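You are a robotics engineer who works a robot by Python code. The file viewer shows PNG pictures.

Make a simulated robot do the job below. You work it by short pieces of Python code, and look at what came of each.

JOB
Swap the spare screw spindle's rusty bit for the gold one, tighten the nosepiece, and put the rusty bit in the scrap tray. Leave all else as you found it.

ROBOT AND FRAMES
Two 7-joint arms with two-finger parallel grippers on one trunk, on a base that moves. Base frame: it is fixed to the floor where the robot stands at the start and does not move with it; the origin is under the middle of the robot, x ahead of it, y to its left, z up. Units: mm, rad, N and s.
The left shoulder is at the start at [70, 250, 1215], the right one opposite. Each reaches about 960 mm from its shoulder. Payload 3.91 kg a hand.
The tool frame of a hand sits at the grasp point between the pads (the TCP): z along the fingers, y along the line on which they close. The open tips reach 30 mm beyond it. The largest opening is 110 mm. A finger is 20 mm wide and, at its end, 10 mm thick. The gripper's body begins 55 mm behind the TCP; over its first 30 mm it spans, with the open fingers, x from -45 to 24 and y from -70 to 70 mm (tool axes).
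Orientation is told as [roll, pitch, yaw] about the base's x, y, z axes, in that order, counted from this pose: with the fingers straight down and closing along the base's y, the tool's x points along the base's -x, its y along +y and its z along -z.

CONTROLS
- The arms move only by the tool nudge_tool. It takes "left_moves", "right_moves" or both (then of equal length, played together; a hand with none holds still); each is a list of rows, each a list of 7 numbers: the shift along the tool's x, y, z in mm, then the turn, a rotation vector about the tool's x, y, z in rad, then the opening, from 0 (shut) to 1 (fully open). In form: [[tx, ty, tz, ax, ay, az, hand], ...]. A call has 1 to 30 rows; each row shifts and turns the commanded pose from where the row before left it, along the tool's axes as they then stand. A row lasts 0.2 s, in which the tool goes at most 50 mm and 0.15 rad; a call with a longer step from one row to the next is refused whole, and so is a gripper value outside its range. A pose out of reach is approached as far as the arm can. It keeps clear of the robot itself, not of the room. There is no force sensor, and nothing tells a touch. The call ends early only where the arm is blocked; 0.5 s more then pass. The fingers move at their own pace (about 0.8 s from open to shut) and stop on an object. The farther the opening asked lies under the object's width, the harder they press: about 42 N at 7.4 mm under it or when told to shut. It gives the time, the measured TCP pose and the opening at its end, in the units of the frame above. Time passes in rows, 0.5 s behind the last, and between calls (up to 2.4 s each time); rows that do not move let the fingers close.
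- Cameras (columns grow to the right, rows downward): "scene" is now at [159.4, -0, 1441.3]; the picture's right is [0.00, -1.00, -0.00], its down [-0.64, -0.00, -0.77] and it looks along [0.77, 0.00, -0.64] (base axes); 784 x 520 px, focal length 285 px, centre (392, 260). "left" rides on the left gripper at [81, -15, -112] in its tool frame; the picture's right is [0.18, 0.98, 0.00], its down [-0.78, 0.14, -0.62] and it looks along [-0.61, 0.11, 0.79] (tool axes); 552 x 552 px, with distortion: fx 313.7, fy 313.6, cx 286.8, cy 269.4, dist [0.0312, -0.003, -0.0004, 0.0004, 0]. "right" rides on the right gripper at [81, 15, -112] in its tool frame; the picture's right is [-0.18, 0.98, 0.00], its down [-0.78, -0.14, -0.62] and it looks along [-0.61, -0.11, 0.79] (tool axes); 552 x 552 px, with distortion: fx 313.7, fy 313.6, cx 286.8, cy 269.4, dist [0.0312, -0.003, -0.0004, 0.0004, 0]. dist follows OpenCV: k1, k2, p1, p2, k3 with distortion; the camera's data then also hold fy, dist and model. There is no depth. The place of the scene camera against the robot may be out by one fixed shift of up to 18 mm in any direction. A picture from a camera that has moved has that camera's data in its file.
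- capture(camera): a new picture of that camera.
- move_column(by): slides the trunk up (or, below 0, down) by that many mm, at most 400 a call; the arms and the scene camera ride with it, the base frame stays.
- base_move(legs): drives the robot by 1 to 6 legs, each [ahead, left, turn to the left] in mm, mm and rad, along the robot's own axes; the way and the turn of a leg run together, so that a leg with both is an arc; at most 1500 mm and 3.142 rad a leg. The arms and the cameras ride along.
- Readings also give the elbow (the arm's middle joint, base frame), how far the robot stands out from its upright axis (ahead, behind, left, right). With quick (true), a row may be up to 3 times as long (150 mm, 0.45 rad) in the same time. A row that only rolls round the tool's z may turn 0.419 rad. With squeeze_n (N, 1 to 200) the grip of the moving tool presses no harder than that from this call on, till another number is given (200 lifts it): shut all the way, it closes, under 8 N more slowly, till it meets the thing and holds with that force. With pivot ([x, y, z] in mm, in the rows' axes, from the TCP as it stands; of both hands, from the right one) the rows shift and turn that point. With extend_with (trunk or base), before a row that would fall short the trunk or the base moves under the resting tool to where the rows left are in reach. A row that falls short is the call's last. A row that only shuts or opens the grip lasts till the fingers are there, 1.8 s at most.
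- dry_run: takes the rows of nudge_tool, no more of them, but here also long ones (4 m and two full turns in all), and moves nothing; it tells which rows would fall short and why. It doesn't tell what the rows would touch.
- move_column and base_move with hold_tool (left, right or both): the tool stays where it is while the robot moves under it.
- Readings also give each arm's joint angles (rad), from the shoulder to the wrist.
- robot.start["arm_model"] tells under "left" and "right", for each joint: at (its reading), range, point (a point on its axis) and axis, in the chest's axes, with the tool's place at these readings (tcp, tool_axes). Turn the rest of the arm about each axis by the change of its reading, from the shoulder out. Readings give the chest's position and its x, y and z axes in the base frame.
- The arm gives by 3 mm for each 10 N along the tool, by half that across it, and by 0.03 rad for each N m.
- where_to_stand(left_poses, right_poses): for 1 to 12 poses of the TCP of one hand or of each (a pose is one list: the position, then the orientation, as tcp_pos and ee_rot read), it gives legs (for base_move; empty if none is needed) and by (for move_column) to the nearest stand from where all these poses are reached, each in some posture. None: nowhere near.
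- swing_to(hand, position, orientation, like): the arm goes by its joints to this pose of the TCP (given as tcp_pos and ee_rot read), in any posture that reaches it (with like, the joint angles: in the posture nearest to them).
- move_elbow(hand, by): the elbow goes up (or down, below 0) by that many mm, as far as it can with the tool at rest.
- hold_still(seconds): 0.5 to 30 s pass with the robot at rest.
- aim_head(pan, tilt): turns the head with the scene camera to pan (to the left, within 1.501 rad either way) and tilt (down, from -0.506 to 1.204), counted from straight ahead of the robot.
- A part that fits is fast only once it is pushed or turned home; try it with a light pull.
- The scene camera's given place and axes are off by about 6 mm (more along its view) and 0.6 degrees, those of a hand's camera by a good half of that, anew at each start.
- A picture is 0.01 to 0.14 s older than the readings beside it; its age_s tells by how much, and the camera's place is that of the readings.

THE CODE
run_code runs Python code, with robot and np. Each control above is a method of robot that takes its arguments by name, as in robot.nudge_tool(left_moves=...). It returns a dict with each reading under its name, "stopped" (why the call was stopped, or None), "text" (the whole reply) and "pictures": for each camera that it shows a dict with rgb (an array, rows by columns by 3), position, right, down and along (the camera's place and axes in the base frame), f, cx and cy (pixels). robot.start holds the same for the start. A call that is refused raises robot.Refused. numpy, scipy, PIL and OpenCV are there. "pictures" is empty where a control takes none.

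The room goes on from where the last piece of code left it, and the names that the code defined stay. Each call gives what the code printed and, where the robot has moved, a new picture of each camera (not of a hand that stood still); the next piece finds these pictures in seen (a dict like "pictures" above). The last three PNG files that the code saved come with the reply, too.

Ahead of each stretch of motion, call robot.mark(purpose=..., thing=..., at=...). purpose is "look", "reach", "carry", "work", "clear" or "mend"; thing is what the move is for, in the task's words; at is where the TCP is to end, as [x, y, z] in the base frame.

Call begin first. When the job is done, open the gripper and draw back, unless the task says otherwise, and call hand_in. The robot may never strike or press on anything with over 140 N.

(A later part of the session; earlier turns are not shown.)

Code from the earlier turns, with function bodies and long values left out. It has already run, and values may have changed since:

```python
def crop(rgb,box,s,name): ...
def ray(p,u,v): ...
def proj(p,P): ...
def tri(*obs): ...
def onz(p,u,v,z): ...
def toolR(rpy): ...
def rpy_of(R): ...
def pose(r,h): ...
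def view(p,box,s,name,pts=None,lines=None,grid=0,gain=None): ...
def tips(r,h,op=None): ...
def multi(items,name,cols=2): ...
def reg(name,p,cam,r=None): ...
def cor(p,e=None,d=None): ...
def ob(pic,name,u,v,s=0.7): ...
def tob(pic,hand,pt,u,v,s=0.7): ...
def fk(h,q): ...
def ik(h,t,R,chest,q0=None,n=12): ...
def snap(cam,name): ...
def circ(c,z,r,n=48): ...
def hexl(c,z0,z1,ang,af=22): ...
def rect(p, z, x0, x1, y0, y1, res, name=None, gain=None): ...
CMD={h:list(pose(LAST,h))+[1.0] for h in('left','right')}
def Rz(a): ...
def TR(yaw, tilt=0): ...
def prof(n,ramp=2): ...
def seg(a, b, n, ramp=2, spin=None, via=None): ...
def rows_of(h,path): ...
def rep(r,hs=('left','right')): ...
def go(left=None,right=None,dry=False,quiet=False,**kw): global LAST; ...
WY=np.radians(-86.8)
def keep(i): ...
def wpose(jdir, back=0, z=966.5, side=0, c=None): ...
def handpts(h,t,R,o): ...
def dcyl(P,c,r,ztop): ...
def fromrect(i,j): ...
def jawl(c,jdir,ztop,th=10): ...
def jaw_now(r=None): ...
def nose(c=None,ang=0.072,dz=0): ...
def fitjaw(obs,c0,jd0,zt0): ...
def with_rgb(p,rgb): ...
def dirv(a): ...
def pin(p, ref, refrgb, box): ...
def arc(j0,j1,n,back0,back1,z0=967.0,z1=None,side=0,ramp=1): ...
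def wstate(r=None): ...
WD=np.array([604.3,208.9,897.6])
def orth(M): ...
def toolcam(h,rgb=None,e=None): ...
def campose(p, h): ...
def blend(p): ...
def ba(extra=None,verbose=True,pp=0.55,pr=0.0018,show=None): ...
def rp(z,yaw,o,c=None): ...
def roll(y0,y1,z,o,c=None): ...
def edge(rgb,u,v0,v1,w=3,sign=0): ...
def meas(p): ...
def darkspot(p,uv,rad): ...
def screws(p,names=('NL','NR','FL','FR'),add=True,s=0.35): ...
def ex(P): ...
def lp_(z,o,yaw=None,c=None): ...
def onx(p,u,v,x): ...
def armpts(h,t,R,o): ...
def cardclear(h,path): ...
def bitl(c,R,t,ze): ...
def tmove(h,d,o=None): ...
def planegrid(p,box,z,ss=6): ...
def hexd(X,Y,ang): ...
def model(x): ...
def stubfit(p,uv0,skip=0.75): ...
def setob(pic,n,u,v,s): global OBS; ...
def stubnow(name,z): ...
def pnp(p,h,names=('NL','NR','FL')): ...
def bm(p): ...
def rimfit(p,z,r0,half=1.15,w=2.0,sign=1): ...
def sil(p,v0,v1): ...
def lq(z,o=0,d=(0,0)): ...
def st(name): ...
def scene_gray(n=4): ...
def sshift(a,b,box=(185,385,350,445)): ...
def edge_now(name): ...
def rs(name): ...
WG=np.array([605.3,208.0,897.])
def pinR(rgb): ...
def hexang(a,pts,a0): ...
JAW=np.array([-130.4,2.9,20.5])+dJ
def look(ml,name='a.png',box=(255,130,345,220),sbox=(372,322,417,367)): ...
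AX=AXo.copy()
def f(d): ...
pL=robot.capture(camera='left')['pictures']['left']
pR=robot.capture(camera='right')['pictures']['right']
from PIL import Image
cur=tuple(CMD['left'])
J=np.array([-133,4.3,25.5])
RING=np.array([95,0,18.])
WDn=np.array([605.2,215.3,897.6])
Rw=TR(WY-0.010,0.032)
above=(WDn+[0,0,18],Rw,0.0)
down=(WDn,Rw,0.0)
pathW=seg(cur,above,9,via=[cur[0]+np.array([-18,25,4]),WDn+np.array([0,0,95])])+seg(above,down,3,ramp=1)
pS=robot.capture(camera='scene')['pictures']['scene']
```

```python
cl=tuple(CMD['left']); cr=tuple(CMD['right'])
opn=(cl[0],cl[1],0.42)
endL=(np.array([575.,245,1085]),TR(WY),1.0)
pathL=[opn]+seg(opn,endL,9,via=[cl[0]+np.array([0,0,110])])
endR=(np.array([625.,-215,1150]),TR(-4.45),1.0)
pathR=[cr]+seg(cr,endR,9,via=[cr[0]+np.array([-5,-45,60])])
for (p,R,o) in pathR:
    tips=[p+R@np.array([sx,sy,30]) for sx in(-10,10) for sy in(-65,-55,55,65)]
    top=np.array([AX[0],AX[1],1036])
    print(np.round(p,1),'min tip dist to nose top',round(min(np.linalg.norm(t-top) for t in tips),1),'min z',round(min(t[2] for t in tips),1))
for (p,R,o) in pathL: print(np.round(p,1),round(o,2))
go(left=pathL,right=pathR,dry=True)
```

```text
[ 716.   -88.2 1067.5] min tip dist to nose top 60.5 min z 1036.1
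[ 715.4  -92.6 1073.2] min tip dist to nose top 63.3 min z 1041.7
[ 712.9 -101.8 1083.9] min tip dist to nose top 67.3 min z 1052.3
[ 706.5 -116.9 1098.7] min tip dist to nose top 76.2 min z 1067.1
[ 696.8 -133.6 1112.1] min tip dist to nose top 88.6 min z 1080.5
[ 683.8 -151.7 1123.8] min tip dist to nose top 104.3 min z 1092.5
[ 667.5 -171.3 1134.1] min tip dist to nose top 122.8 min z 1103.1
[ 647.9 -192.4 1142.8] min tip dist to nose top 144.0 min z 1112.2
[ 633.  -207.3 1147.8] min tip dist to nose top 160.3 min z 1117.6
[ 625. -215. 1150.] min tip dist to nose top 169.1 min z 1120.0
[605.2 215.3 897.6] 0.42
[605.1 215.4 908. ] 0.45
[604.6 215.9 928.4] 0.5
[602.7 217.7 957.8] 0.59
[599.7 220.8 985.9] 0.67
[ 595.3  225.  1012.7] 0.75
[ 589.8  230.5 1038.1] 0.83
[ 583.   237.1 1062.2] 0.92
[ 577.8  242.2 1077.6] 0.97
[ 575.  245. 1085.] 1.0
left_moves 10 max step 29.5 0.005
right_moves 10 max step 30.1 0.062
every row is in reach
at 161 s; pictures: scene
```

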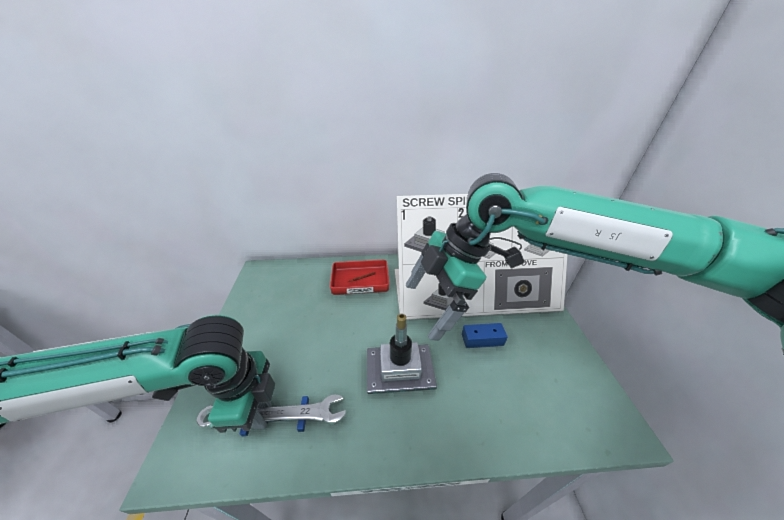

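```python
robot.mark(purpose='clear',thing='wrench',at=[float(v) for v in endL[0]])
r=go(left=[opn]+pathL,right=[cr]+pathR)
pS=robot.capture(camera='scene')['pictures']['scene']
view(pS,(170,180,590,460),3,'a.png')
```

```text
t 164.6 chest [221.9, -22.4, 1214.4]
left tcp [ 572.7  243.  1085. ] rot [0.002, 0.0, -1.513] open 109.7 | err [-2.3 -2.   0. ] [ 0.1 -2.   1.9] q [1.473, 1.169, -1.223, 2.48, 1.745, -1.756, -0.201]
right tcp [ 626.8 -215.6 1150.6] rot [-0.001, -0.005, 1.829] open 110.2 | err [ 1.8 -0.6  0.6] [ 5.1  0.3 -4.2] q [1.822, 0.906, -1.44, 2.276, -1.237, 1.712, 2.724]
at 165 s; pictures: scene, right, left, a.png
```

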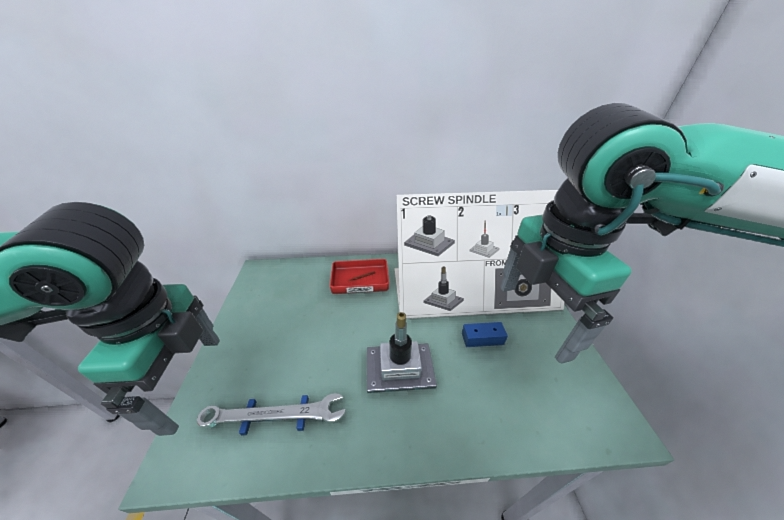

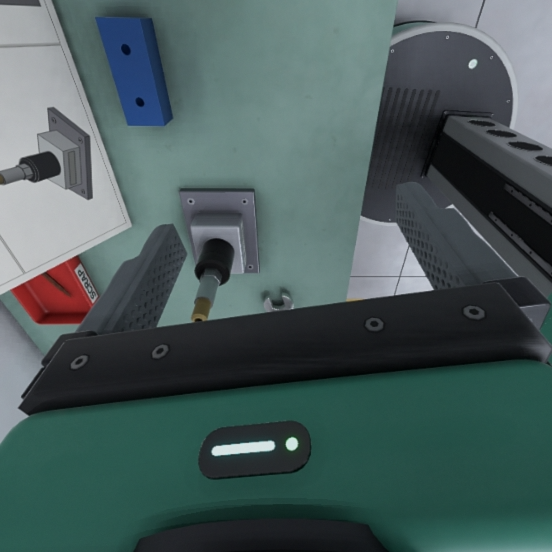

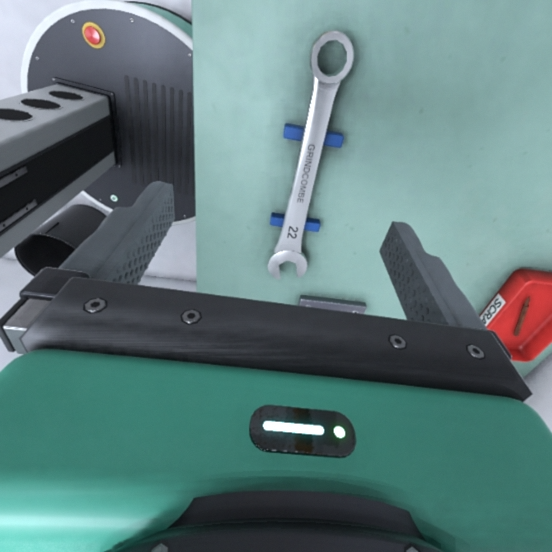

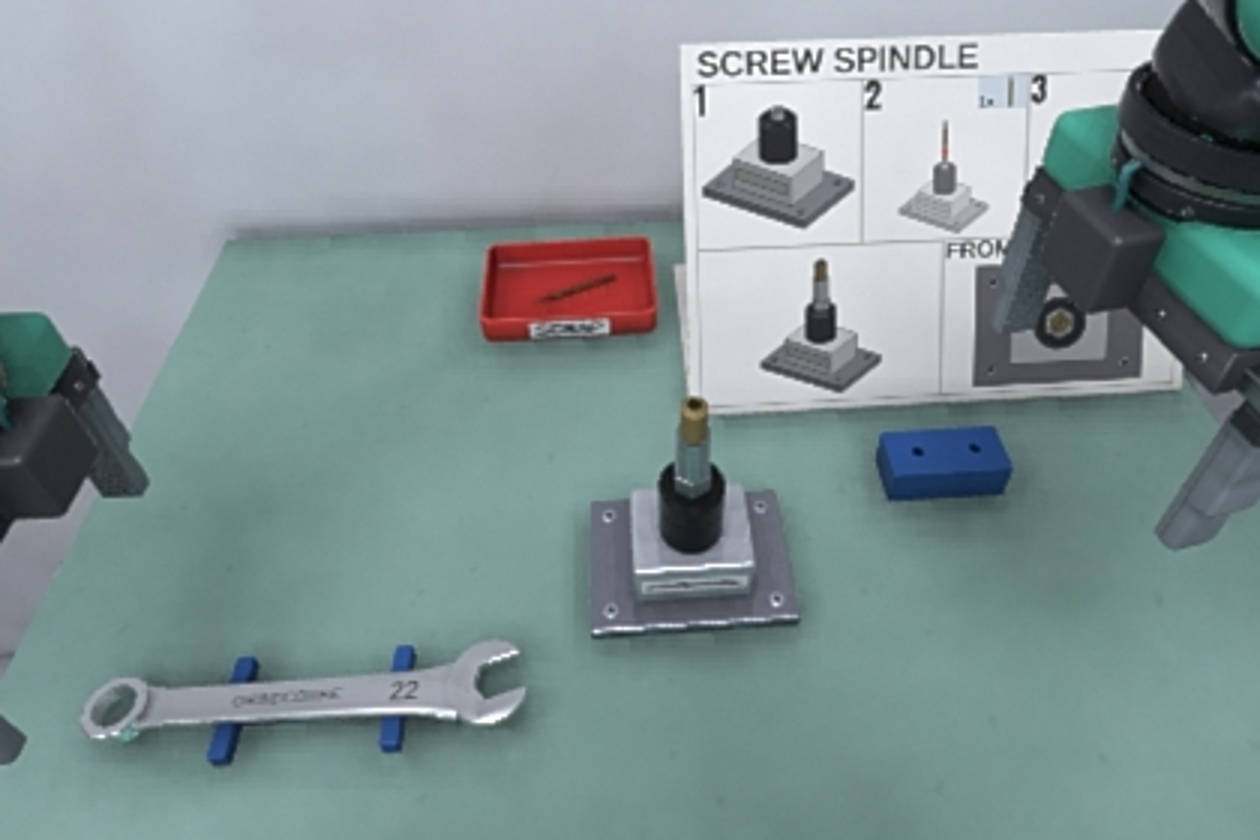

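Request:
hand_in()

```text
Handed in.
```

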